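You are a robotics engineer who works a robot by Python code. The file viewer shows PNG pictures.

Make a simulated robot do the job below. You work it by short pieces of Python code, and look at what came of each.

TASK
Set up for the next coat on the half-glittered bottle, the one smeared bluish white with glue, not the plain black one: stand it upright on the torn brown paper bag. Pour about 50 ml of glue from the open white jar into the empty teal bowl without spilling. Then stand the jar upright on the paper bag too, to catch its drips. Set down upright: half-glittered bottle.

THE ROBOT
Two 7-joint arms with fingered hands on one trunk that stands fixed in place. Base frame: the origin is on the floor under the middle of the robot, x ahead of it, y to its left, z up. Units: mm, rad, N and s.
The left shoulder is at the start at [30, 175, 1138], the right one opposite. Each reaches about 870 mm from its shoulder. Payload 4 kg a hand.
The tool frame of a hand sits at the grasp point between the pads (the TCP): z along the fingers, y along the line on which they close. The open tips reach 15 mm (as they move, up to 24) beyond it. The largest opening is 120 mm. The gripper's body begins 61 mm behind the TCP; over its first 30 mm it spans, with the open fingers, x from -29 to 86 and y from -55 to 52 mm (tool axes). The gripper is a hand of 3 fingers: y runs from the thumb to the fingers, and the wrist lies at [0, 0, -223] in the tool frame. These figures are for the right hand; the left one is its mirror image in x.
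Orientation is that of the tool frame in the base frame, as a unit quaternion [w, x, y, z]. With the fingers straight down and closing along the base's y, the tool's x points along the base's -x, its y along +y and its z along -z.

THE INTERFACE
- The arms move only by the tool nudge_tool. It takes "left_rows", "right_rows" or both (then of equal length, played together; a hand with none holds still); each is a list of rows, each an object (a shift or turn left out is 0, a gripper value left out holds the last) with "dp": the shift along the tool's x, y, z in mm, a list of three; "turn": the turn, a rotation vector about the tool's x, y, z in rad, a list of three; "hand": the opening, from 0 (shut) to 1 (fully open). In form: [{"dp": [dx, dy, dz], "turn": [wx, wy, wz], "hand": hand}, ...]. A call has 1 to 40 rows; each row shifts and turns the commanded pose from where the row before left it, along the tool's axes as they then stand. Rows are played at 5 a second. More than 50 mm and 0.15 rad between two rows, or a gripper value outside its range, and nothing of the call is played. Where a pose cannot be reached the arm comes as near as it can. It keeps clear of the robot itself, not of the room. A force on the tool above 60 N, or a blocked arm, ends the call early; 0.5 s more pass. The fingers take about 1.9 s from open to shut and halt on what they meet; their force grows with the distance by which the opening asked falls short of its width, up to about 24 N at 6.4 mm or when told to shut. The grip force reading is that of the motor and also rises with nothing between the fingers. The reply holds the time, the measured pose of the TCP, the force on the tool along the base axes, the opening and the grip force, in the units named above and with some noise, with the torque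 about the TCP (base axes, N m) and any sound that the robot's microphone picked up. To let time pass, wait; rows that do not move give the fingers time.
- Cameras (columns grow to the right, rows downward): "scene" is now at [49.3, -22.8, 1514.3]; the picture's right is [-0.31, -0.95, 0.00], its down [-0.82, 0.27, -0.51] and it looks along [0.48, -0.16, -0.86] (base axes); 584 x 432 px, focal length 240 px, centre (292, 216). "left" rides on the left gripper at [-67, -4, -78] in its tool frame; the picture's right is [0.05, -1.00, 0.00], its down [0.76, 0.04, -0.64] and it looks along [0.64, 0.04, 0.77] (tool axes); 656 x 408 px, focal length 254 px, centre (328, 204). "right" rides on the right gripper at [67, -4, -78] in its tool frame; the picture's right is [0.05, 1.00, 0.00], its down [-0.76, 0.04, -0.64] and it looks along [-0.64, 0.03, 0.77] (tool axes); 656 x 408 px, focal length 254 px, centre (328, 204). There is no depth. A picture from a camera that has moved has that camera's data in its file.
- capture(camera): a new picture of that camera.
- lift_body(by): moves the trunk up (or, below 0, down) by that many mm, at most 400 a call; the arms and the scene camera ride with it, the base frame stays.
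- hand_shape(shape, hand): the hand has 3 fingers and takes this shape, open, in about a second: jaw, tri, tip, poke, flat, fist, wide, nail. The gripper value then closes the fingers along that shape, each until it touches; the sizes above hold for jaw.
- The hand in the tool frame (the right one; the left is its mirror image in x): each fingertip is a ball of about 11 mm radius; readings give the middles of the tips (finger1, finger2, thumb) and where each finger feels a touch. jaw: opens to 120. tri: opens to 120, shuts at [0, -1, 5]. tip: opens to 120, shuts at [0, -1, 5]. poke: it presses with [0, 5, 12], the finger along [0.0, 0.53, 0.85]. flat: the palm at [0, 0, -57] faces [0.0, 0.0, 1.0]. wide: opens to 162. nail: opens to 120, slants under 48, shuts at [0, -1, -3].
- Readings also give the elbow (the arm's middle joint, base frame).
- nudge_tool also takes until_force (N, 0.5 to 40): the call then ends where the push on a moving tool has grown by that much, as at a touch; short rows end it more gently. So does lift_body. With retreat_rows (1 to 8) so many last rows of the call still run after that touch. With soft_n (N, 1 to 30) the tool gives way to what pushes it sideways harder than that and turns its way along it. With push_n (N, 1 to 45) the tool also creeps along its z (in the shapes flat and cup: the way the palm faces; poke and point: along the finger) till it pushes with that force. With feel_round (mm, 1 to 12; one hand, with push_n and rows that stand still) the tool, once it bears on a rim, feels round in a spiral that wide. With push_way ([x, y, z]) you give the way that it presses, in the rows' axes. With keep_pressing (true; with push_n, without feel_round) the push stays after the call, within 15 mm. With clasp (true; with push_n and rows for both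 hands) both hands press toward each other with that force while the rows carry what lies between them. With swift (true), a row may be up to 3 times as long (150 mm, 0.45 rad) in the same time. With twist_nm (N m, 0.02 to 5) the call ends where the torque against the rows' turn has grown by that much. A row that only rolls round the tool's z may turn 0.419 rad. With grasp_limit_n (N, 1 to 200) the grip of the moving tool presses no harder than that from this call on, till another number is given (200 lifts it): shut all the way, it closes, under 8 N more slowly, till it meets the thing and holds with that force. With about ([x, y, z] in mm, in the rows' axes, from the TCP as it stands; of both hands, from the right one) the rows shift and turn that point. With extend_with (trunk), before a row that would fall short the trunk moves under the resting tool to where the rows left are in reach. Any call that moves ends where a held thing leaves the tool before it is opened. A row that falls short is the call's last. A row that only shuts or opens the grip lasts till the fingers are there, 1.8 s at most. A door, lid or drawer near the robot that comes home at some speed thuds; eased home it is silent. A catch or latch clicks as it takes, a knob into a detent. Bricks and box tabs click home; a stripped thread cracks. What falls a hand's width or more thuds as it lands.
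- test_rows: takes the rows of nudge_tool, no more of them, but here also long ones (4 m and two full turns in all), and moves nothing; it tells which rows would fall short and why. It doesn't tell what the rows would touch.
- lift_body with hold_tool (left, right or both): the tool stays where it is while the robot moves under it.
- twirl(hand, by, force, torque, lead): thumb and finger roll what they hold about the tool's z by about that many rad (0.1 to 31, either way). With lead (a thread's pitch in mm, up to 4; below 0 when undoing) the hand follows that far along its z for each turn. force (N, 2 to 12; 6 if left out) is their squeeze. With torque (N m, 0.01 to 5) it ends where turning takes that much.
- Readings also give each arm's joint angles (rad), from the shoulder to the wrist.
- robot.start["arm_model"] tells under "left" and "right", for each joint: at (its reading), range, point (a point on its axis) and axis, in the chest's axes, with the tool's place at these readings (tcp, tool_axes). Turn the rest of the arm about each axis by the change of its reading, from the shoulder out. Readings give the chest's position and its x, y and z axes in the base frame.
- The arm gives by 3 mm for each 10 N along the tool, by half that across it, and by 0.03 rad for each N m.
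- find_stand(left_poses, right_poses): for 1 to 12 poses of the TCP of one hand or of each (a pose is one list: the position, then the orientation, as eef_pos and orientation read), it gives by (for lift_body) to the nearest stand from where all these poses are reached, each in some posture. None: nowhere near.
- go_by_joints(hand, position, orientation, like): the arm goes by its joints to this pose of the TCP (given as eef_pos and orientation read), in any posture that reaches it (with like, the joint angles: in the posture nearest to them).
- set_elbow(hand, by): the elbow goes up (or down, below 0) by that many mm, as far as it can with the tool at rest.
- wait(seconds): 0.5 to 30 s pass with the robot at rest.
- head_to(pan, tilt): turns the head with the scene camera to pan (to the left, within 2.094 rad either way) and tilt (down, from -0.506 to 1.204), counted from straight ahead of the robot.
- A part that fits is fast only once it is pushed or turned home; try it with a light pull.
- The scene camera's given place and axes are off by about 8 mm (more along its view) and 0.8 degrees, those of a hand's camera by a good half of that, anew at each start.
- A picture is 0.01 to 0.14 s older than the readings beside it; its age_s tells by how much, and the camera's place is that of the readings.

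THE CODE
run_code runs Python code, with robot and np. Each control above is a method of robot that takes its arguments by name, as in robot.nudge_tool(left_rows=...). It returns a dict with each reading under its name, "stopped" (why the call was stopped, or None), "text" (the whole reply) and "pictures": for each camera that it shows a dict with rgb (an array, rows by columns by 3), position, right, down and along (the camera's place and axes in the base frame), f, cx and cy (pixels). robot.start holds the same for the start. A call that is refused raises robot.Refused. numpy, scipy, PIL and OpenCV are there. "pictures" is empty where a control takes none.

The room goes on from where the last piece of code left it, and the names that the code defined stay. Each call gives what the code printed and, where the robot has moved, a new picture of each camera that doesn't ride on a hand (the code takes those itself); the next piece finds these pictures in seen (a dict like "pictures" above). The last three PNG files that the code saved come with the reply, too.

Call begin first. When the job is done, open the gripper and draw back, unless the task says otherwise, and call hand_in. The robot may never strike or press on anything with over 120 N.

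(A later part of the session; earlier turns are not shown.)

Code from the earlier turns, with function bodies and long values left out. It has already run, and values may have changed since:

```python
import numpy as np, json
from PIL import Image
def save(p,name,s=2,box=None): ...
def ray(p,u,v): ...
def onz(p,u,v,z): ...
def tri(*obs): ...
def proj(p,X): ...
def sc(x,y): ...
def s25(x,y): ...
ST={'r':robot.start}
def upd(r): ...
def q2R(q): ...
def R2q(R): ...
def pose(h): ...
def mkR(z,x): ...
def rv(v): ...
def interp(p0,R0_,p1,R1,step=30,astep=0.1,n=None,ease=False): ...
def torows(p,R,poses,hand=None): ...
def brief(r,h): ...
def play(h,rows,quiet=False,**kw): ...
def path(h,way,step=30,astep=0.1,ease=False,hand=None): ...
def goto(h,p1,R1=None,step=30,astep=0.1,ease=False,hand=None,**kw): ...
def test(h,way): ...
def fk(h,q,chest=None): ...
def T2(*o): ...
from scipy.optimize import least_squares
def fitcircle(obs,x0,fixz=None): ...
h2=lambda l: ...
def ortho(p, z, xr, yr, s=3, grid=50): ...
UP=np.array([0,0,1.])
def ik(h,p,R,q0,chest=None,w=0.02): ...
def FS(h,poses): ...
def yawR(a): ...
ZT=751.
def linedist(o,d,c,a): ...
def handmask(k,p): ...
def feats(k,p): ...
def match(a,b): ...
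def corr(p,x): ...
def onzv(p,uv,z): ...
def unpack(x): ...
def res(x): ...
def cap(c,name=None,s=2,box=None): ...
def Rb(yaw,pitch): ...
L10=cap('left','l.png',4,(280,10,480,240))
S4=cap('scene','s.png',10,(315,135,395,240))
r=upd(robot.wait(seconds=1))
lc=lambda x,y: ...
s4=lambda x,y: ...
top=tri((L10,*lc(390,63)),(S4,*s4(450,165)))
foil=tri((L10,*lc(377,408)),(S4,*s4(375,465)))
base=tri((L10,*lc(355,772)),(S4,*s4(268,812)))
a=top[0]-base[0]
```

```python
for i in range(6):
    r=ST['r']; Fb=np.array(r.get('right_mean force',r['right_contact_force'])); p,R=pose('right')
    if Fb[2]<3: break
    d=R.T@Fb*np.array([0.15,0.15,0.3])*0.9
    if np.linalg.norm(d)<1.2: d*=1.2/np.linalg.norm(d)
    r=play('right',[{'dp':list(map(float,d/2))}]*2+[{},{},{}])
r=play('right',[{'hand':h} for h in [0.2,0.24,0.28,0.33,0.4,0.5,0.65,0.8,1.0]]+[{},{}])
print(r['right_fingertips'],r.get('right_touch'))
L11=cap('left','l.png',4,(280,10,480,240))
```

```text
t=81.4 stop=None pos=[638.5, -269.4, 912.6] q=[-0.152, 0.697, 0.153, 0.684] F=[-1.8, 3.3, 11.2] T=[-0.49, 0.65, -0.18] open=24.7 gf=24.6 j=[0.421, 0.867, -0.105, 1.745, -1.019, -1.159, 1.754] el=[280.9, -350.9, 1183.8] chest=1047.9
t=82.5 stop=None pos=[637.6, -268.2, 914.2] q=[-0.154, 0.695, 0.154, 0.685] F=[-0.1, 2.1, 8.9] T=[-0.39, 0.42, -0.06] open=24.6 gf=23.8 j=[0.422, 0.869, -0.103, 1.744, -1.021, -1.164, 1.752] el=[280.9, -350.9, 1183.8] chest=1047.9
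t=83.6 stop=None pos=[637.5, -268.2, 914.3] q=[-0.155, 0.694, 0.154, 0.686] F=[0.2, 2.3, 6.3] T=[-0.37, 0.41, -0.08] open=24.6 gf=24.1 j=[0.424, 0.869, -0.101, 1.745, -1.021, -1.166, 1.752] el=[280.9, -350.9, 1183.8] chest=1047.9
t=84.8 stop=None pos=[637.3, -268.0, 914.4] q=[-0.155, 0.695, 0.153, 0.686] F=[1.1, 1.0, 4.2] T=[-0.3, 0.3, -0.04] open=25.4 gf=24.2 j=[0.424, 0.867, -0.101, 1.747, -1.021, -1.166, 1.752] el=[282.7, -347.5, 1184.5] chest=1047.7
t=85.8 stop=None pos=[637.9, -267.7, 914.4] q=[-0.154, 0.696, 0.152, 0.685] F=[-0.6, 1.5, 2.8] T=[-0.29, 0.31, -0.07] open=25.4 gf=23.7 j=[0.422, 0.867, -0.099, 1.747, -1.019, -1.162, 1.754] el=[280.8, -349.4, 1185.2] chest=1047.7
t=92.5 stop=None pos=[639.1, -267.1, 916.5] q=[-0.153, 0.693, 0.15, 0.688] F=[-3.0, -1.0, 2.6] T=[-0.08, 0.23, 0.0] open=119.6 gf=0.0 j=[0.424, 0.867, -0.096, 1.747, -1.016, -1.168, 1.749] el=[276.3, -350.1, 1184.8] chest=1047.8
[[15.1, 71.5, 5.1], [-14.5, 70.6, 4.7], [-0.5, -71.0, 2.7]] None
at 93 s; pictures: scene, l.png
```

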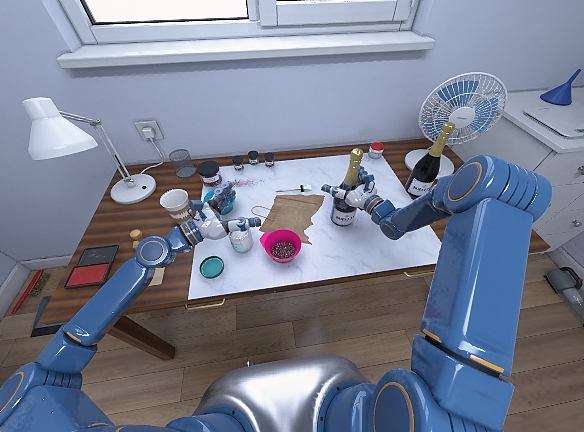

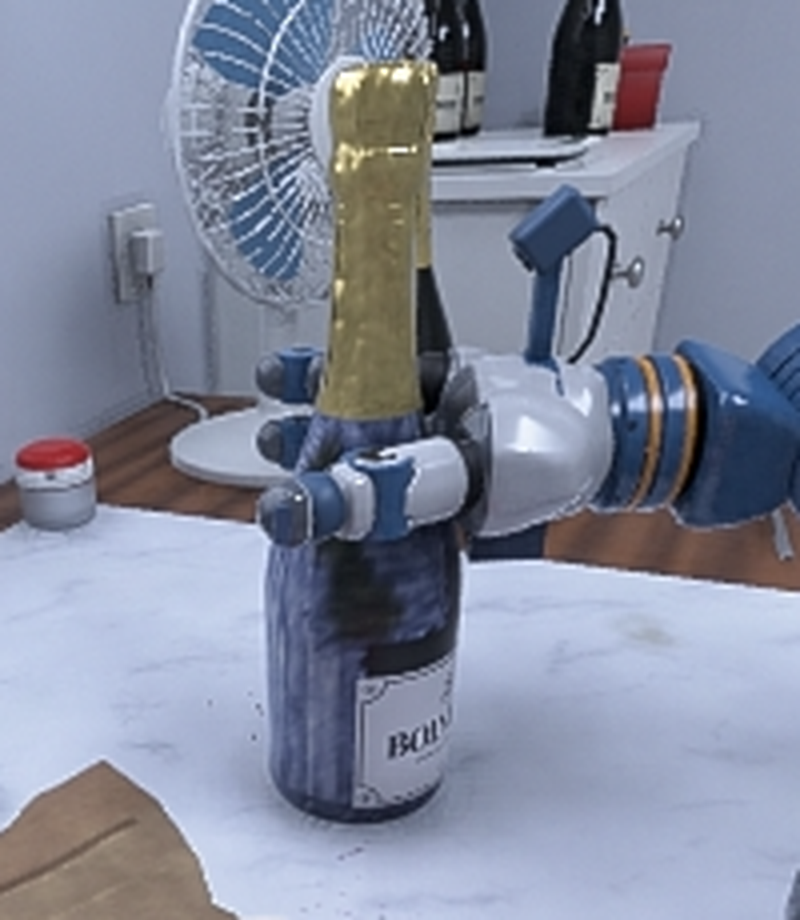

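```python
p,R=pose('right')
d25=np.array([np.cos(np.radians(25)),np.sin(np.radians(25)),0])
play('right',[{'dp':[0.3,0,-1.5]}]*5+[{'dp':[0,0,-5]}]*4+[{'dp':[0,0,-12]}]*7+[{},{}])
r=upd(robot.wait(seconds=1))
L12=cap('left','l.png',4,(280,10,480,240)); R8=cap('right','r.png',2); S5=cap('scene','s.png',10,(315,135,395,240))
```

```text
t=96.4 stop=None pos=[539.2, -317.0, 910.5] q=[-0.156, 0.692, 0.151, 0.689] F=[0.5, 0.2, 0.3] T=[0.01, -0.02, 0.0] open=119.5 gf=0.1 j=[0.585, 0.756, -0.166, 1.984, -1.171, -1.356, 1.681] el=[240.7, -386.9, 1203.2] chest=1047.7
at 97 s; pictures: scene, l.png, r.png, s.png
```

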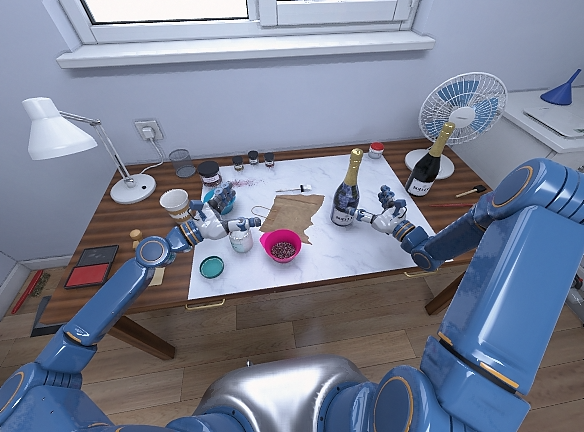

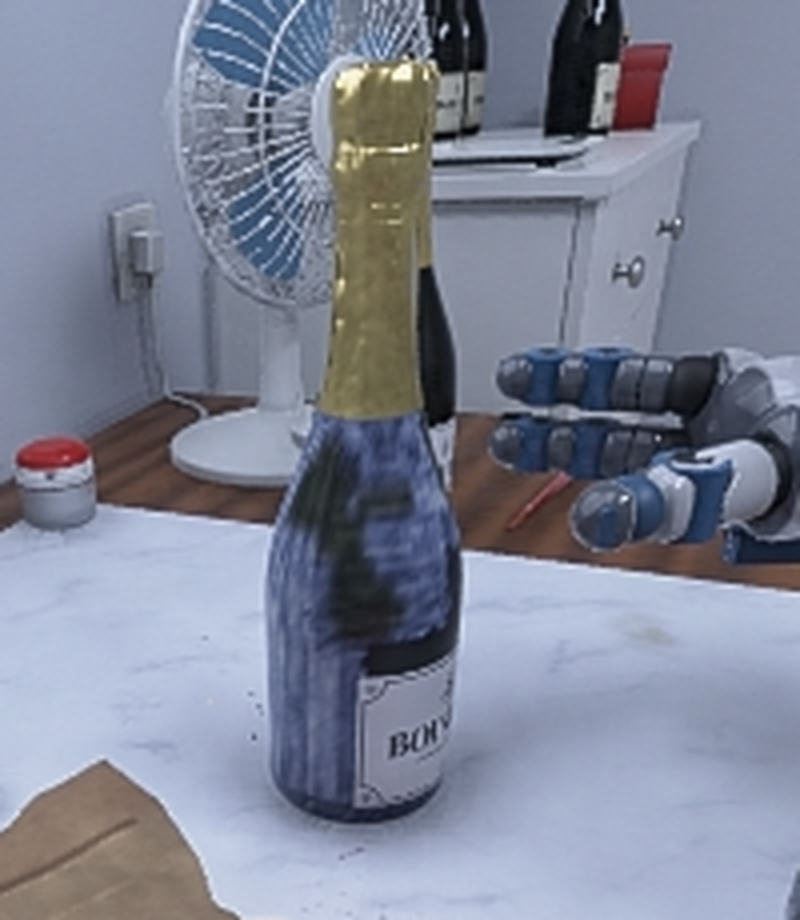

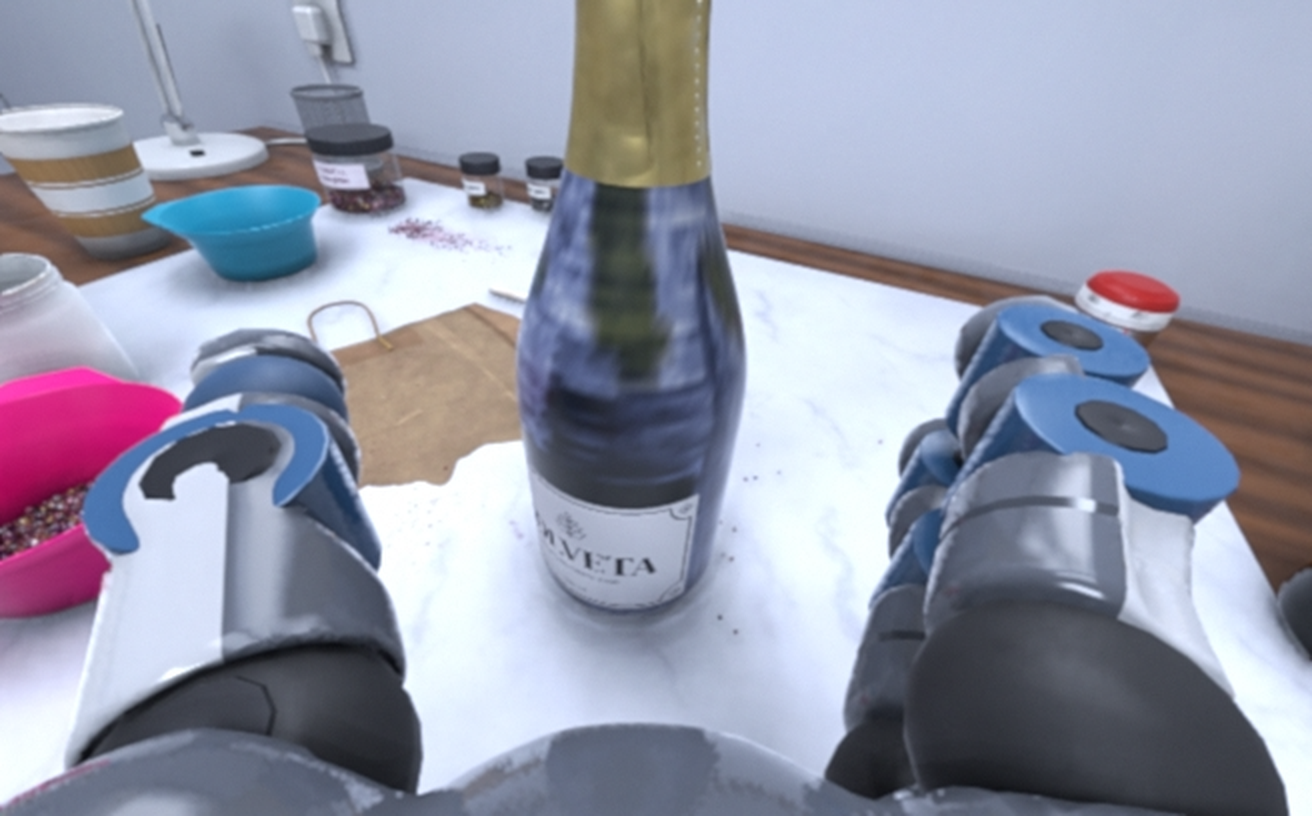

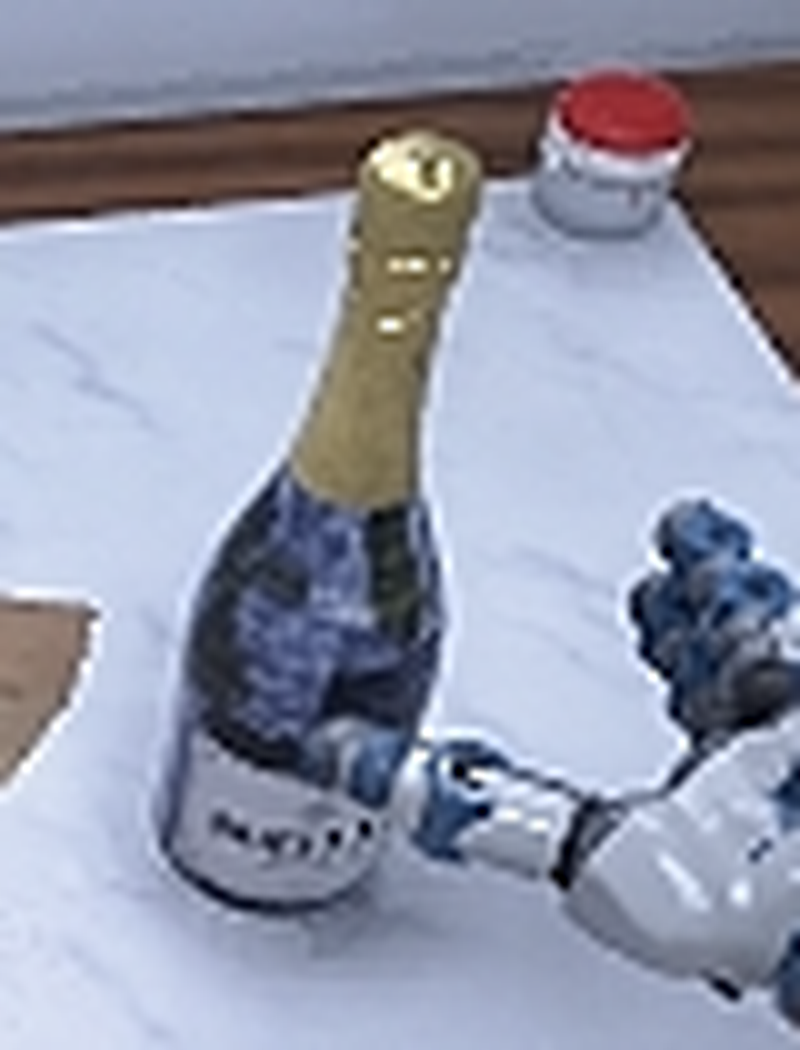

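```python
def fitvert(obs,x0):
    def res(x): return [abs(linedist(*ray(p,u,v),np.array([x[0],x[1],0]),UP))-x[2] for p,pts in obs for u,v in pts]
    s=least_squares(res,x0); return s.x,np.round(s.fun,1)
print(fitvert([(L12,[lc(267,650),lc(268,720),lc(459,650),lc(452,720)]),(R8,h2([(525,470),(535,530),(731,470),(718,530)]))],[612,-282,43]))
print(tri((L12,*lc(381,63)),(S5,*s4(420,165))), tri((L12,*lc(370,408)),(R8,638/2,160/2)))
def prof(p,u,v,c):
    o,d=ray(p,u,v); t=((c[:2]-o[:2])@d[:2])/(d[:2]@d[:2]); X=o+t*d; return round(X[2]-ZT),round(float(np.linalg.norm(X[:2]-c[:2])),1)
c=fitvert([(L12,[lc(267,650),lc(268,720),lc(459,650),lc(452,720)]),(R8,h2([(525,470),(535,530),(731,470),(718,530)]))],[612,-282,43])[0]
for u,v in [(578,20),(574,100),(566,170),(545,230),(528,290),(518,350),(518,400),(525,470),(535,530),(709,20),(709,100),(711,175),(727,240),(741,300),(746,360),(742,410),(731,470)]: print(prof(R8,u/2,v/2,c),end=' ')
```

```text
(array([ 610.1 , -280.75,   43.42]), array([-0.1,  0.1,  0.1, -0. , -0.1,  0. ,  0.1, -0.1]))
(array([ 609.19, -277.22, 1047.4 ]), [0.6, 0.6]) (array([ 610.7 , -281.12,  935.3 ]), [1.2, 1.2])
(216, 14.1) (200, 16.0) (183, 19.1) (167, 26.3) (148, 33.3) (128, 39.0) (107, 41.6) (71, 43.3) (32, 43.5) (218, 17.1) (201, 19.0) (183, 21.6) (166, 28.6) (148, 35.7) (126, 40.8) (105, 42.9) (73, 43.5)
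at 97 s; pictures: none, as the robot has not moved
```

```python
Rg2=Rb(25,80); BC=np.array([610.1,-280.7,ZT+63]); G2=BC+7*Rg2[:,2]
pre=G2-90*d25
test('right',[(pre,Rg2),(G2,Rg2),(G2+[90,120,8],Rg2)])
goto('right',pre,Rg2,step=20,ease=True,hand=1.0)
goto('right',G2,Rg2,step=5,until_force=4)
r=upd(robot.wait(seconds=1)); brief(r,'right'); print(r.get('right_touch'),r['right_mean force'])
L13=cap('left','l.png',4,(280,10,530,260)); R9=cap('right','r.png',1.5)
```

```text
4 every row is in reach
right fingertips at the last pose, as now bent (base frame): [[742.0, -219.0, 834.0], [737.0, -221.0, 804.0], [678.0, -92.0, 820.0]]
t=99.3 stop=None pos=[533.7, -316.0, 811.7] q=[-0.142, 0.746, 0.166, 0.629] F=[-0.6, -0.1, -0.5] T=[-0.01, 0.0, 0.02] open=119.5 gf=0.0 j=[0.581, 0.935, -0.216, 1.894, -1.157, -1.278, 1.625] el=[266.9, -388.3, 1149.2] chest=1047.7
t=103.7 stop=None pos=[617.6, -276.3, 813.8] q=[-0.14, 0.75, 0.166, 0.625] F=[0.9, 0.0, 0.5] T=[-0.01, 0.03, -0.02] open=119.5 gf=0.1 j=[0.468, 1.011, -0.138, 1.705, -1.047, -1.103, 1.693] el=[294.7, -358.7, 1132.2] chest=1047.7
t=104.7 stop=None pos=[617.4, -276.5, 813.8] q=[-0.14, 0.75, 0.166, 0.625] F=[-0.1, 0.0, -1.0] T=[-0.02, 0.01, 0.03] open=119.4 gf=0.0 j=[0.468, 1.011, -0.138, 1.707, -1.047, -1.103, 1.693] el=[294.7, -358.7, 1132.2] chest=1047.7
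None [-0.1, 0.06, -0.13]
at 105 s; pictures: scene, l.png, r.png
```

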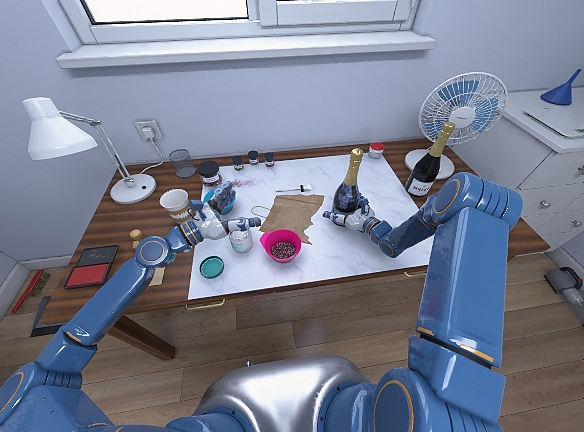

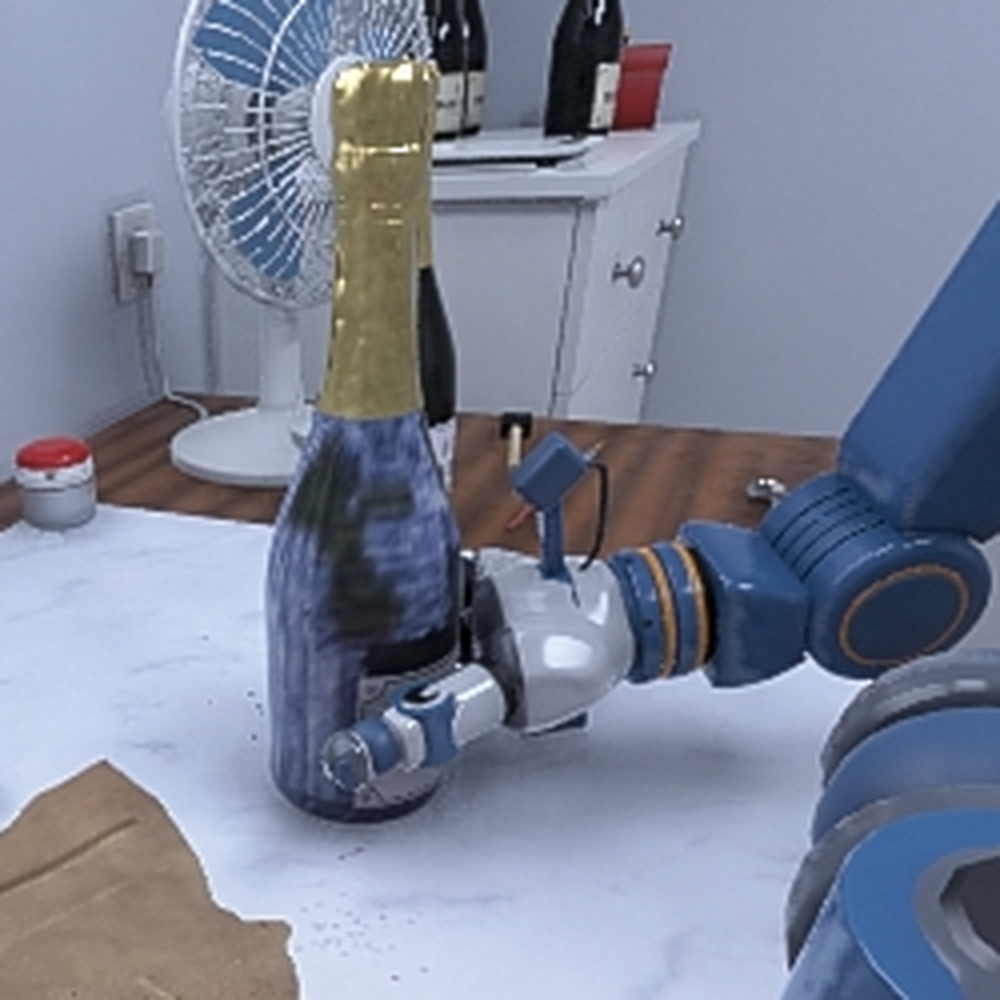

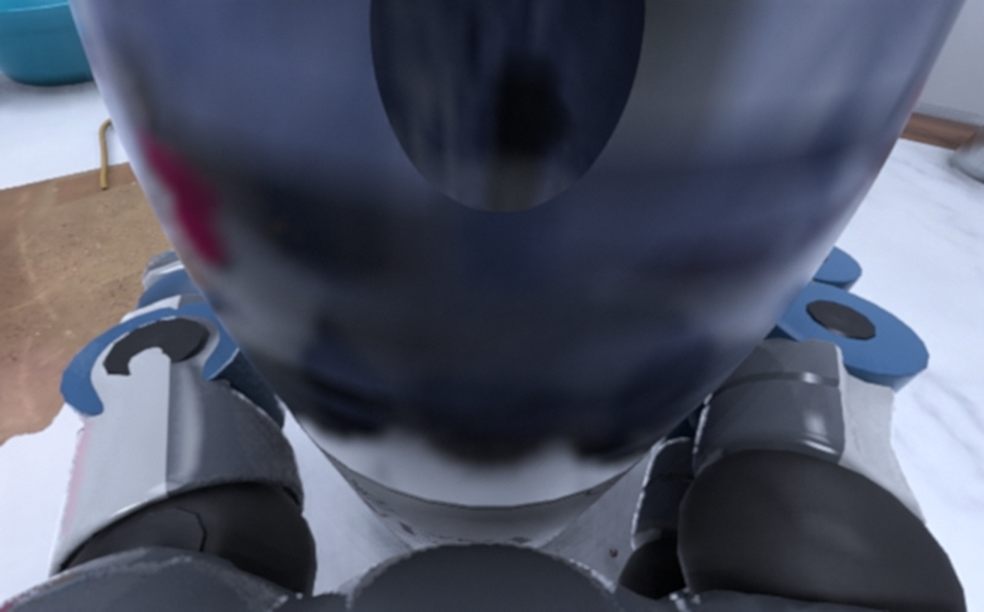

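```python
r=play('right',[{'hand':0.8},{'hand':0.0},{},{}]); print(r['right_fingertips'],r.get('right_touch'))
p,R=pose('right'); Pgrip=p.copy()
r=goto('right',p+[0,0,10],R,step=1.5)
La=cap('left')
for i in range(2):
    r=upd(robot.wait(seconds=2)); print(r['right_eef_pos'],r['right_mean force'],r['right_opening'],r.get('right_touch'))
Lb=cap('left')
box=(330,15,430,235)
Image.fromarray(np.hstack([np.asarray(Image.fromarray(q['rgb']).crop(box).resize((400,880),Image.LANCZOS)) for q in (L13,La,Lb)])).save('l.png')
```

```text
t=107.4 stop=None pos=[617.1, -276.0, 812.5] q=[-0.139, 0.75, 0.166, 0.625] F=[2.8, 0.9, 0.2] T=[-0.04, -0.03, -0.1] open=77.9 gf=23.9 j=[0.466, 1.011, -0.136, 1.707, -1.044, -1.101, 1.689] el=[296.5, -357.9, 1136.8] chest=1047.3
[[14.4, 50.9, 4.1], [-14.7, 51.6, 4.6], [0.0, -49.8, 2.9]] [[13.2, 42.6, 2.8], [-14.8, 43.8, 4.1], [-0.3, -41.5, 1.3]]
t=109.3 stop=None pos=[616.4, -278.3, 820.3] q=[-0.141, 0.75, 0.166, 0.625] F=[-0.6, 0.7, -13.9] T=[0.08, -0.08, -0.03] open=78.0 gf=24.4 j=[0.466, 0.99, -0.136, 1.721, -1.049, -1.1, 1.696] el=[293.1, -357.8, 1143.4] chest=1047.2
[616.5, -278.3, 820.1] [-0.07, 0.18, -13.27] 77.6 [[13.6, 42.1, 2.0], [-16.5, 42.4, 3.7], [-1.7, -42.5, 0.5]]
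[616.5, -278.3, 820.1] [0.11, -0.19, -13.32] 77.6 [[14.0, 42.0, 1.4], [-15.8, 42.8, 3.9], [-0.8, -41.9, 0.5]]
at 113 s; pictures: scene, l.png
```

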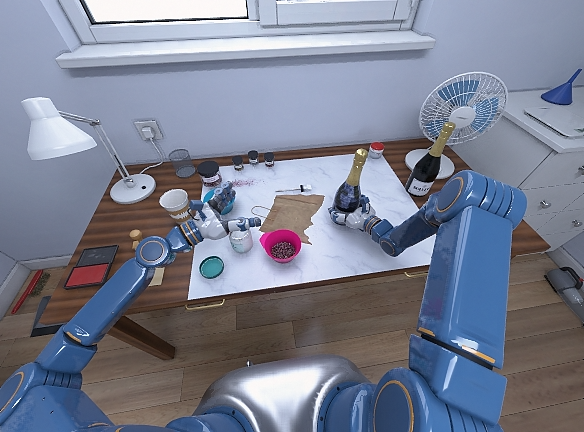

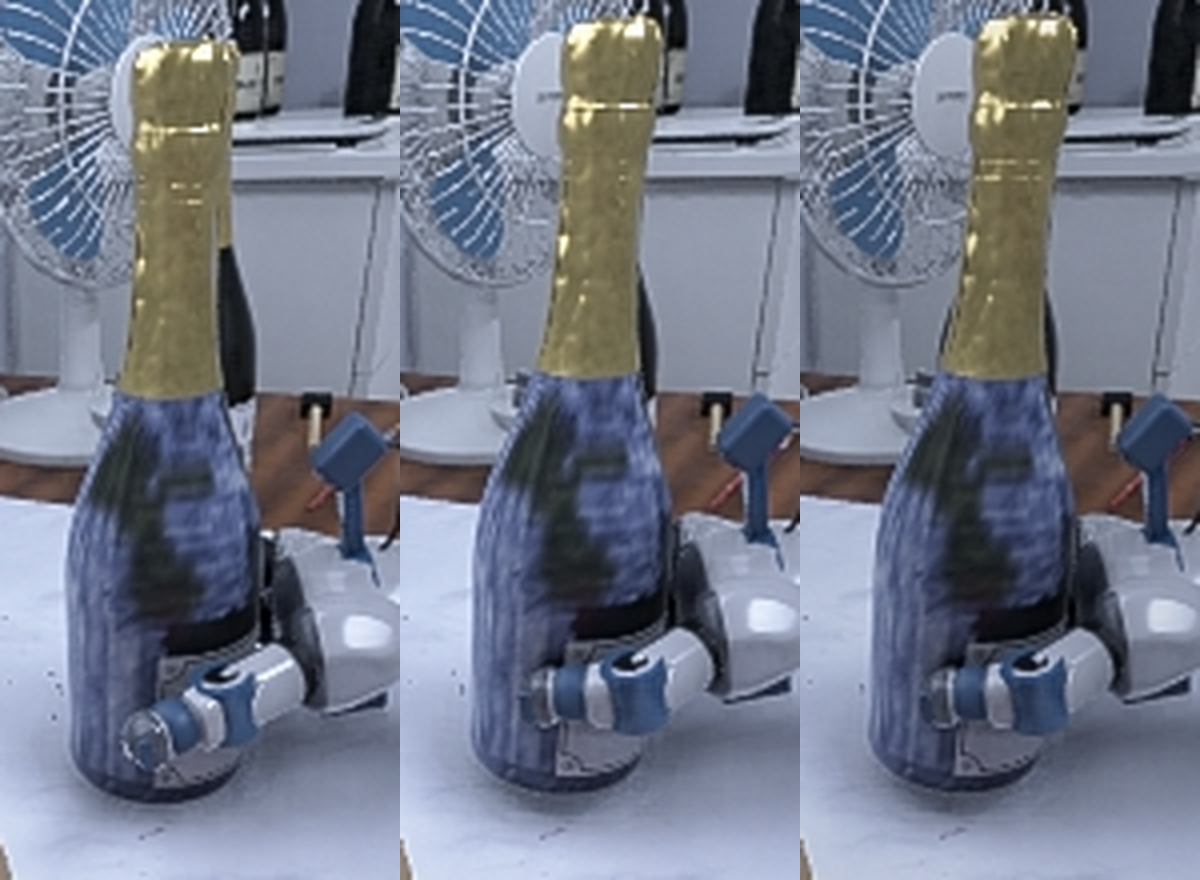

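```python
p,R=pose('right')
tgt=np.array([707,-157,p[2]+7])
R2_=Rb(25,78)
r=goto('right',p+[0,0,8],R2_,step=2,astep=0.01)
for k in (0.5,1.0):
    assert r['right_contact_force'][2]<-10.5 and r['right_opening']>74
    q=p+(tgt-p)*k; q[2]=tgt[2]
    r=goto('right',q,R2_,step=9,ease=True)
r=upd(robot.wait(seconds=1)); print(r['right_mean force'],r.get('right_touch'),r['right_wrist_torque'])
L14=cap('left','l.png',4,(220,0,470,280)); S6=cap('scene','s.png',10,(270,125,370,240))
```

```text
t=114.7 stop=None pos=[618.0, -277.9, 830.7] q=[-0.135, 0.761, 0.168, 0.613] F=[0.6, 0.5, -12.7] T=[0.0, -0.09, -0.03] open=77.6 gf=24.6 j=[0.431, 0.946, -0.159, 1.751, -1.037, -1.061, 1.716] el=[291.6, -349.3, 1161.7] chest=1046.9
t=118.3 stop=None pos=[659.2, -217.2, 826.5] q=[-0.134, 0.76, 0.166, 0.614] F=[0.1, 0.2, -13.9] T=[0.08, -0.1, 0.03] open=77.6 gf=23.7 j=[0.333, 1.018, -0.094, 1.676, -0.899, -0.969, 1.658] el=[313.5, -320.6, 1146.9] chest=1046.9
t=121.1 stop=None pos=[706.9, -157.4, 828.4] q=[-0.138, 0.759, 0.169, 0.613] F=[0.2, 0.2, -13.5] T=[0.06, -0.13, -0.02] open=77.6 gf=23.4 j=[0.22, 1.103, -0.059, 1.525, -0.801, -0.859, 1.662] el=[336.3, -281.6, 1127.9] chest=1044.3
[0.09, 0.1, -13.19] [[13.9, 42.2, 1.2], [-16.0, 43.3, 4.1], [-1.0, -41.5, 0.4]] [0.09, -0.11, 0.0]
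at 122 s; pictures: scene, l.png, s.png
```

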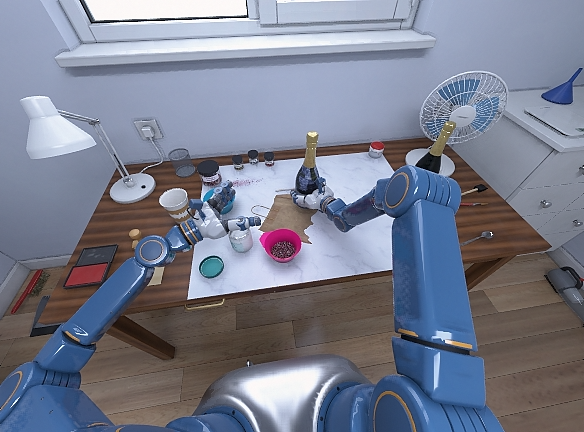

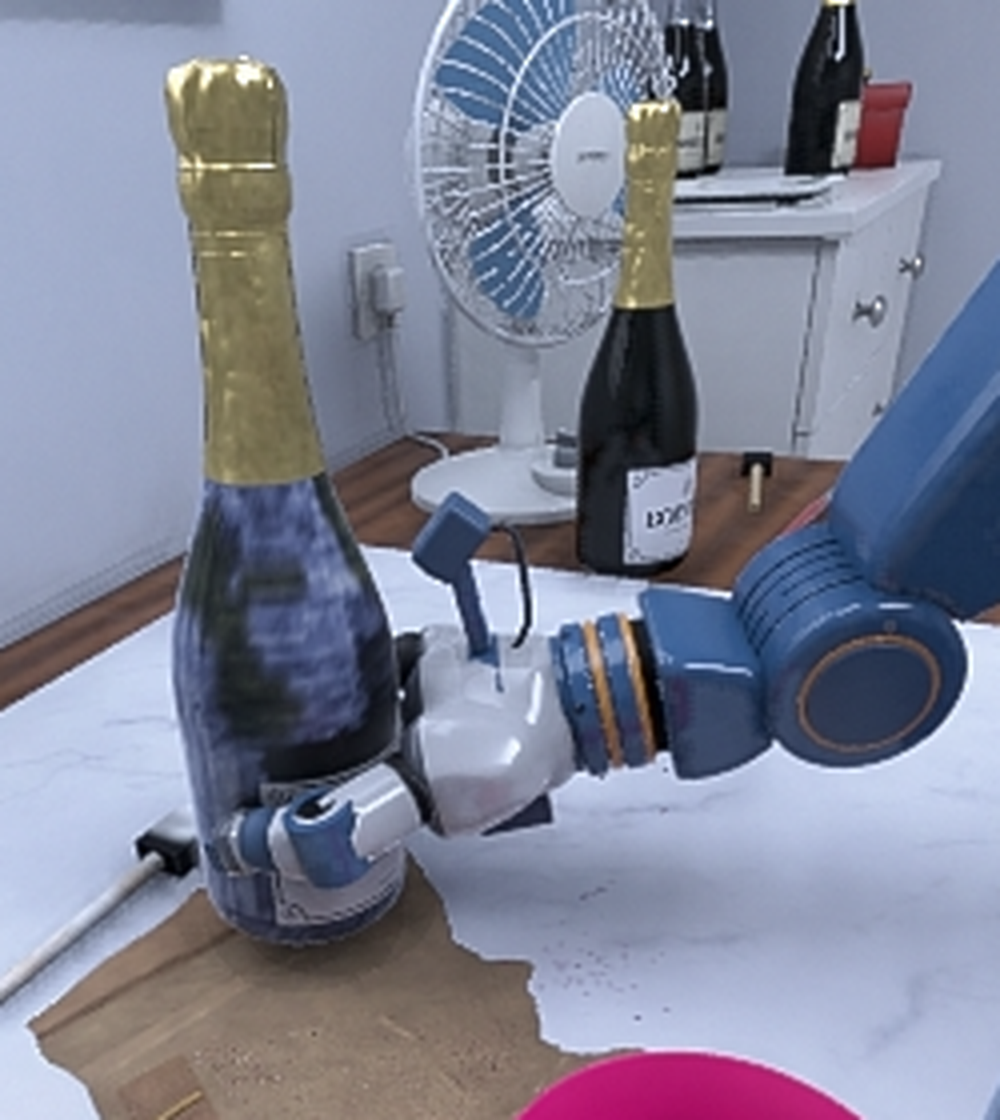

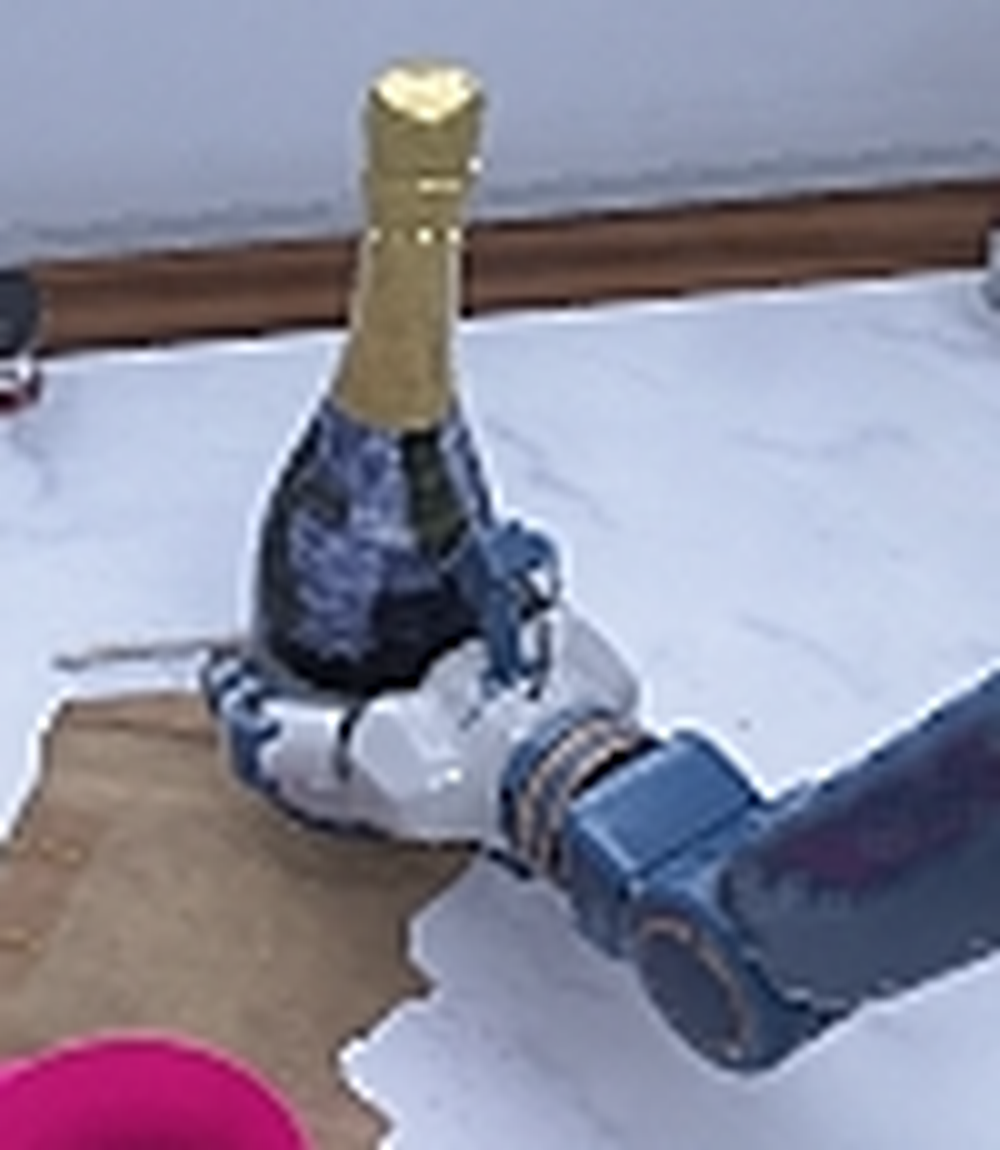

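```python
lc2=lambda x,y:(220+x/4,y/4); s6=lambda x,y:(270+x/10,125+y/10)
top=tri((L14,*lc2(224,60)),(S6,*s6(425,88))); foil=tri((L14,*lc2(265,472)),(S6,*s6(393,398))); print(top,foil)
a=top[0]-foil[0]; a/=np.linalg.norm(a); print(a,'base',top[0]-a*297)
p,R=pose('right'); c=p-9*R[:,2]; print('grip centre',c); a=top[0]-c; a/=np.linalg.norm(a); print(a,top[0]-a*297)
print([linedist(*ray(L14,*lc2(u,v)),c,a) for u,v in [(175,680),(400,680),(205,880),(404,880)]])
```

```text
(array([ 689.54, -165.59, 1062.53]), [0.6, 0.6]) (array([ 694.18, -162.93,  949.1 ]), [1.0, 1.0])
[-0.04 -0.02  1.  ] base [ 701.69 -158.64  765.86]
grip centre [ 699.44 -160.85  830.39]
[-0.04 -0.02  1.  ] [ 702.19 -159.54  765.86]
[np.float64(-42.05734193023812), np.float64(43.116574858924324), np.float64(-43.748743408451354), np.float64(42.03336228130148)]
at 122 s; pictures: none, as the robot has not moved
```

```python
p,R=pose('right')
r=goto('right',p+[0.5,0,-6],Rb(25,75.7),step=2,astep=0.01)
p,R=pose('right')
r=play('right',[{'dp':list(map(float,R.T@np.array([0,0,-1.0])))}]*18,until_force=9)
r=upd(robot.wait(seconds=1)); print(r['right_eef_pos'],r['right_mean force'],r['right_wrist_torque'])
for i in range(4):
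    if r['right_mean force'][2]>-1.5: break
    r=play('right',[{'dp':list(map(float,R.T@np.array([0,0,-0.7])))},{},{},{},{}],quiet=True); print(r['right_eef_pos'],r['right_mean force'],r['right_wrist_torque'])
L15=cap('left','l.png',4,(220,0,470,280))
```

```text
t=123.3 stop=None pos=[708.2, -156.5, 822.8] q=[-0.134, 0.77, 0.173, 0.599] F=[0.4, 0.1, -12.7] T=[0.04, -0.07, -0.03] open=77.6 gf=24.2 j=[0.211, 1.105, -0.065, 1.517, -0.801, -0.819, 1.669] el=[334.6, -279.1, 1131.4] chest=1044.3
STOPPED stopped in row 15 (right hand): the force on the tool changed by as much as was asked; the commanded pose now lies on the row's line, as far along as the tool got
t=126.7 stop=stopped in row 15 (right hand): the force on the tool changed by as much as was asked; the commanded pose now lies on the row's line, as far along as the tool got pos=[706.9, -158.5, 813.6] q=[-0.135, 0.771, 0.172, 0.599] F=[1.3, -1.1, -7.8] T=[0.13, 0.02, -0.01] open=77.6 gf=24.1 j=[0.222, 1.129, -0.063, 1.499, -0.808, -0.822, 1.669] el=[336.8, -280.1, 1124.7] chest=1044.3
[706.7, -158.4, 813.9] [2.19, -0.82, -7.58] [0.04, -0.11, -0.02]
[706.8, -158.3, 813.8] [0.71, -0.79, -6.66] [0.04, -0.12, -0.01]
[706.6, -158.3, 813.6] [1.93, -1.11, -4.92] [0.05, -0.04, 0.0]
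[706.6, -158.3, 813.6] [2.2, -1.03, -4.36] [0.06, -0.1, -0.05]
[706.7, -158.3, 813.4] [1.55, -1.06, -2.98] [0.09, -0.07, 0.01]
at 132 s; pictures: scene, l.png
```

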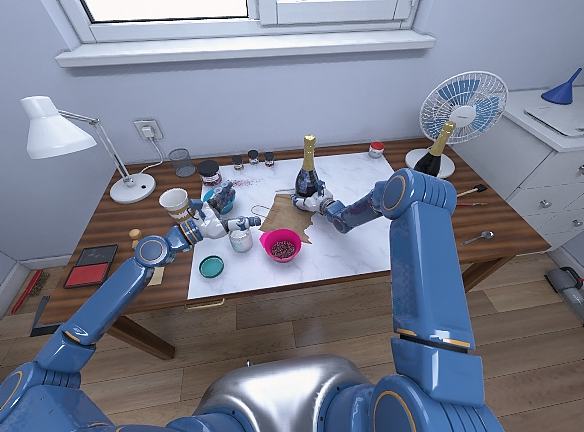

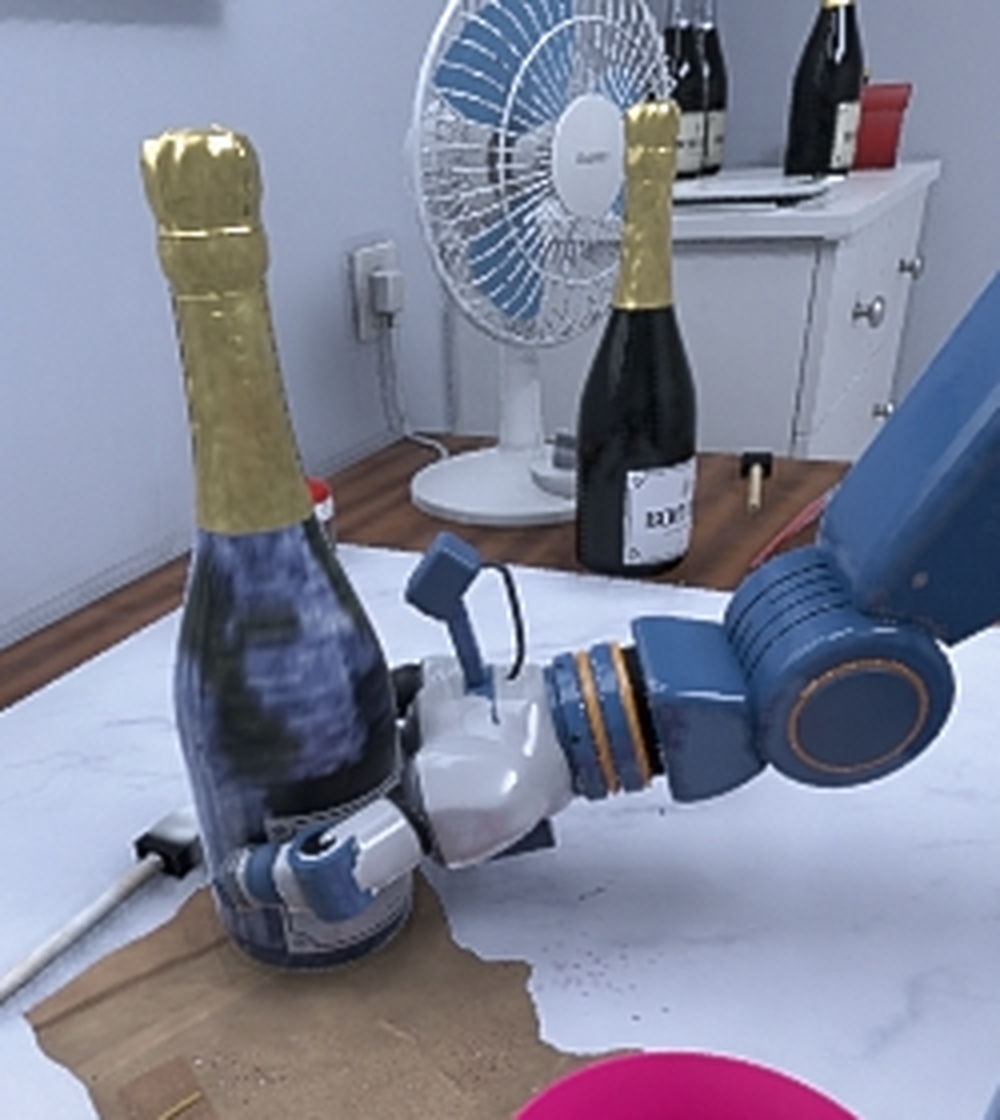

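```python
r=play('right',[{'dp':list(map(float,R.T@np.array([-0.3,0,-1.0])))},{},{},{}],quiet=True); print(r['right_eef_pos'],r['right_mean force'])
r=play('right',[{'hand':h} for h in [0.6,0.66,0.72,0.8,0.9,1.0]]+[{},{}]); print(r.get('right_touch'))
assert r['right_opening']>112
p,R=pose('right')
r=goto('right',p-30*d25,R,step=4)
r=goto('right',p-120*d25+[0,0,10],R,step=15,ease=True)
r=goto('right',[520,-300,930],Rb(25,80),step=25,ease=True)
L16=cap('left','l.png',2); R10=cap('right','r.png',2)
```

```text
[706.8, -157.3, 812.3] [1.11, 0.94, -0.15]
t=137.5 stop=None pos=[707.1, -157.0, 810.9] q=[-0.132, 0.77, 0.173, 0.599] F=[-1.1, 0.4, -0.1] T=[-0.01, -0.01, -0.01] open=119.5 gf=0.0 j=[0.222, 1.134, -0.061, 1.496, -0.806, -0.822, 1.662] el=[337.3, -279.1, 1122.8] chest=1043.6
None
t=139.4 stop=None pos=[680.1, -169.6, 808.9] q=[-0.132, 0.771, 0.172, 0.599] F=[-0.5, 0.4, 0.2] T=[-0.01, 0.04, 0.0] open=119.4 gf=0.0 j=[0.255, 1.093, -0.07, 1.606, -0.805, -0.888, 1.614] el=[330.6, -293.6, 1130.2] chest=1043.6
t=141.7 stop=None pos=[597.3, -207.8, 821.1] q=[-0.13, 0.769, 0.173, 0.602] F=[-0.4, 0.0, 0.0] T=[-0.03, 0.0, 0.01] open=119.0 gf=0.1 j=[0.337, 0.944, -0.126, 1.918, -0.857, -1.07, 1.524] el=[302.2, -323.5, 1167.5] chest=1043.3
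t=144.3 stop=None pos=[520.2, -300.4, 929.5] q=[-0.141, 0.748, 0.166, 0.627] F=[0.3, 0.2, 0.3] T=[-0.03, 0.0, -0.03] open=119.0 gf=0.1 j=[0.503, 0.567, -0.201, 2.131, -1.183, -1.15, 1.726] el=[210.8, -367.2, 1253.3] chest=1043.3
at 144 s; pictures: scene, l.png, r.png
```

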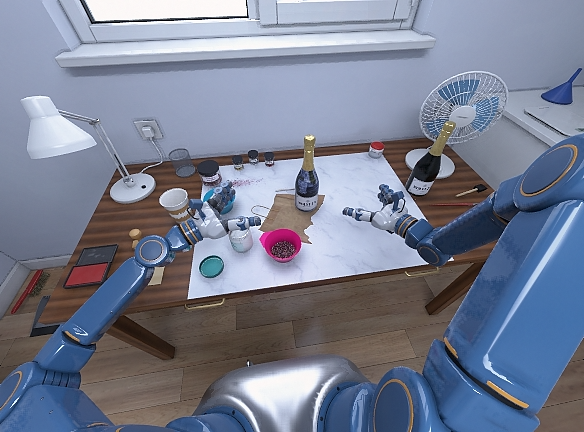

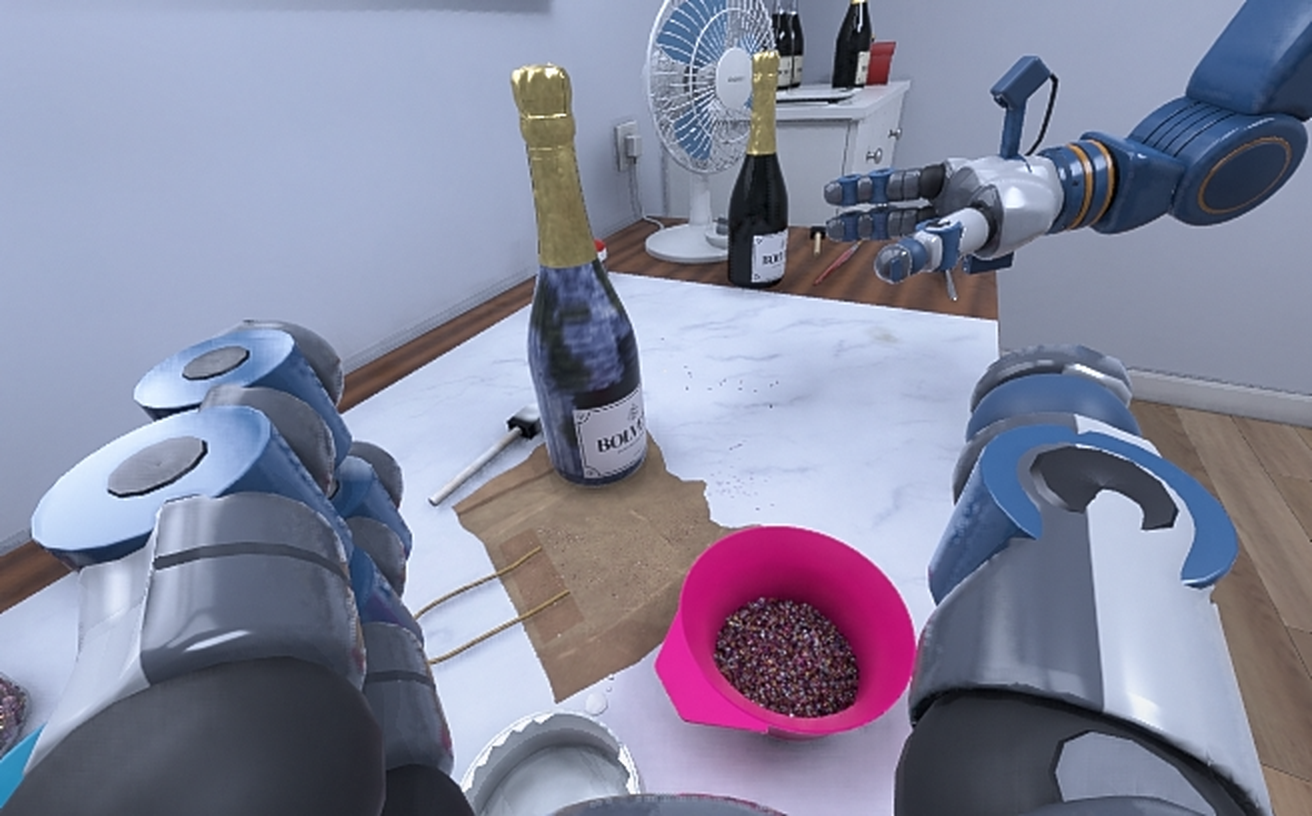

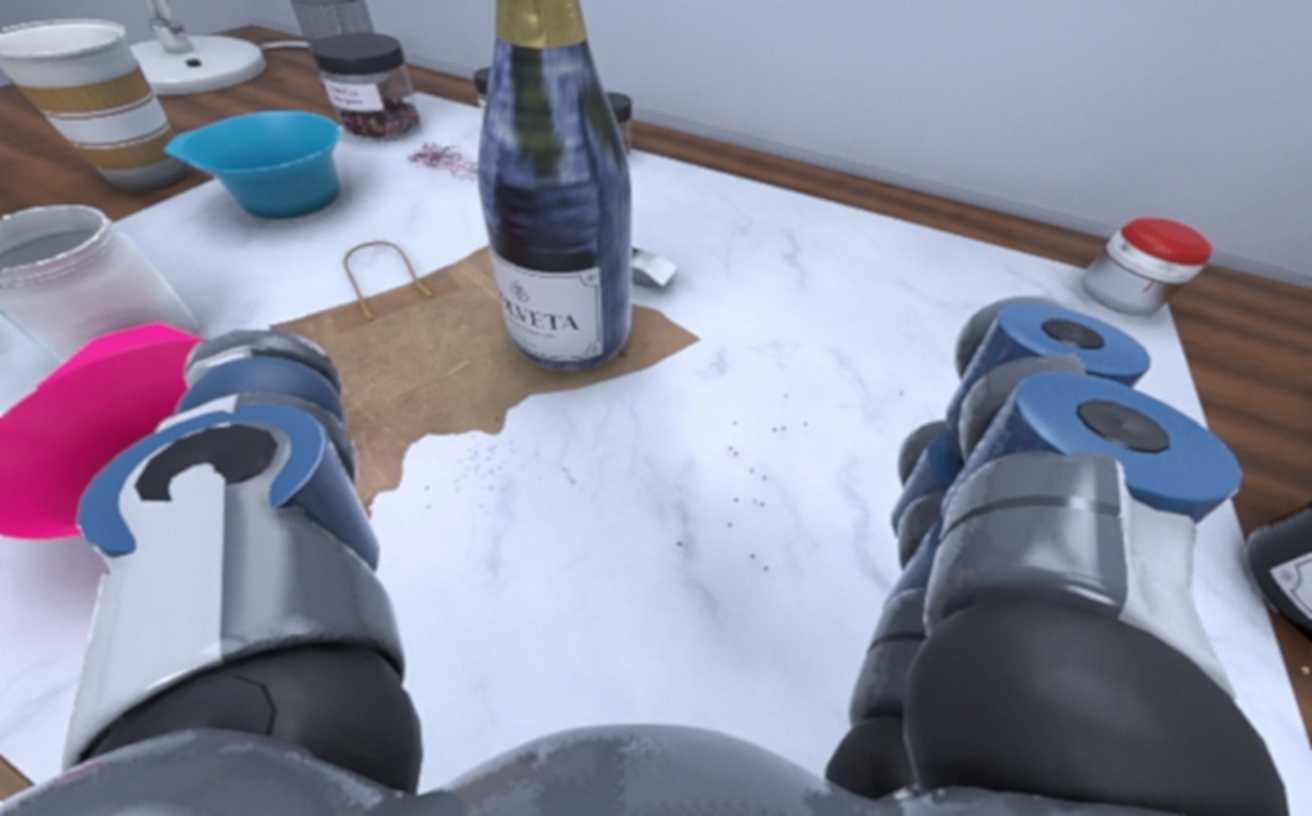

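```python
print(fitvert([(L16,h2([(535,400),(545,440),(640,380),(644,430)])),(R10,h2([(485,230),(500,300),(631,230),(630,300)]))],[700,-160,43]))
def dirv(yaw): y=np.radians(yaw); return np.array([np.cos(y),np.sin(y),0])
def RL(yaw,inc):
    t=np.radians(inc); d=dirv(yaw); return mkR(np.cos(t)*d-np.sin(t)*UP,-np.sin(t)*d-np.cos(t)*UP)
goto('left',[490,130,1000],RL(-35,35),ease=True)
r=upd(robot.set_elbow(hand='left',by=120)); brief(r,'left')
test('left',[([505,115,890],RL(-35,40))])
goto('left',[505,115,890],RL(-35,40),ease=True); robot.wait(seconds=0.5)
J1=cap('left','l.png',2)
goto('left',[450,150,880],RL(-35,20),ease=True); robot.wait(seconds=0.5)
J2=cap('left','l2.png',2)
```

```text
(array([ 698.45, -159.91,   43.3 ]), array([ 0.2, -0.3,  0.2, -0.3, -0.2,  0.4,  0.1,  0. ]))
t=147.5 stop=None pos=[489.2, 129.7, 999.3] q=[0.441, 0.267, 0.846, -0.139] F=[0.6, -0.3, 0.3] T=[0.0, -0.01, -0.02] open=119.9 gf=0.1 j=[1.031, 0.335, 1.063, 2.309, -0.363, -0.08, 1.082] el=[122.6, 364.3, 1305.4] chest=1043.3
t=150.1 stop=None pos=[490.5, 130.4, 999.0] q=[0.441, 0.267, 0.846, -0.139] F=[-0.1, 0.2, -0.2] T=[-0.02, 0.0, -0.02] open=119.9 gf=0.1 j=[-0.126, 0.19, -0.234, 2.307, -1.29, -0.365, 2.142] el=[127.2, 280.5, 1346.7] chest=1043.7
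2 every row is in reach
left fingertips at the last pose, as now bent (base frame): [[551.0, 168.0, 902.0], [535.0, 179.0, 879.0], [460.0, 57.0, 892.0]]
t=152.5 stop=None pos=[497.6, 117.6, 893.2] q=[0.404, 0.273, 0.864, -0.126] F=[-0.2, 0.6, -0.2] T=[0.02, 0.0, 0.01] open=119.9 gf=0.0 j=[-0.178, 0.501, -0.342, 2.292, -0.904, -0.511, 1.745] el=[220.0, 247.0, 1311.0] chest=1043.7
t=154.7 stop=None pos=[452.2, 150.0, 881.6] q=[0.546, 0.245, 0.782, -0.173] F=[-0.1, -0.3, -0.7] T=[-0.03, 0.0, 0.0] open=119.9 gf=0.0 j=[0.068, 0.646, -0.407, 2.463, -0.96, -1.187, 1.471] el=[255.9, 287.2, 1263.1] chest=1043.5
at 155 s; pictures: scene, l.png, l2.png
```

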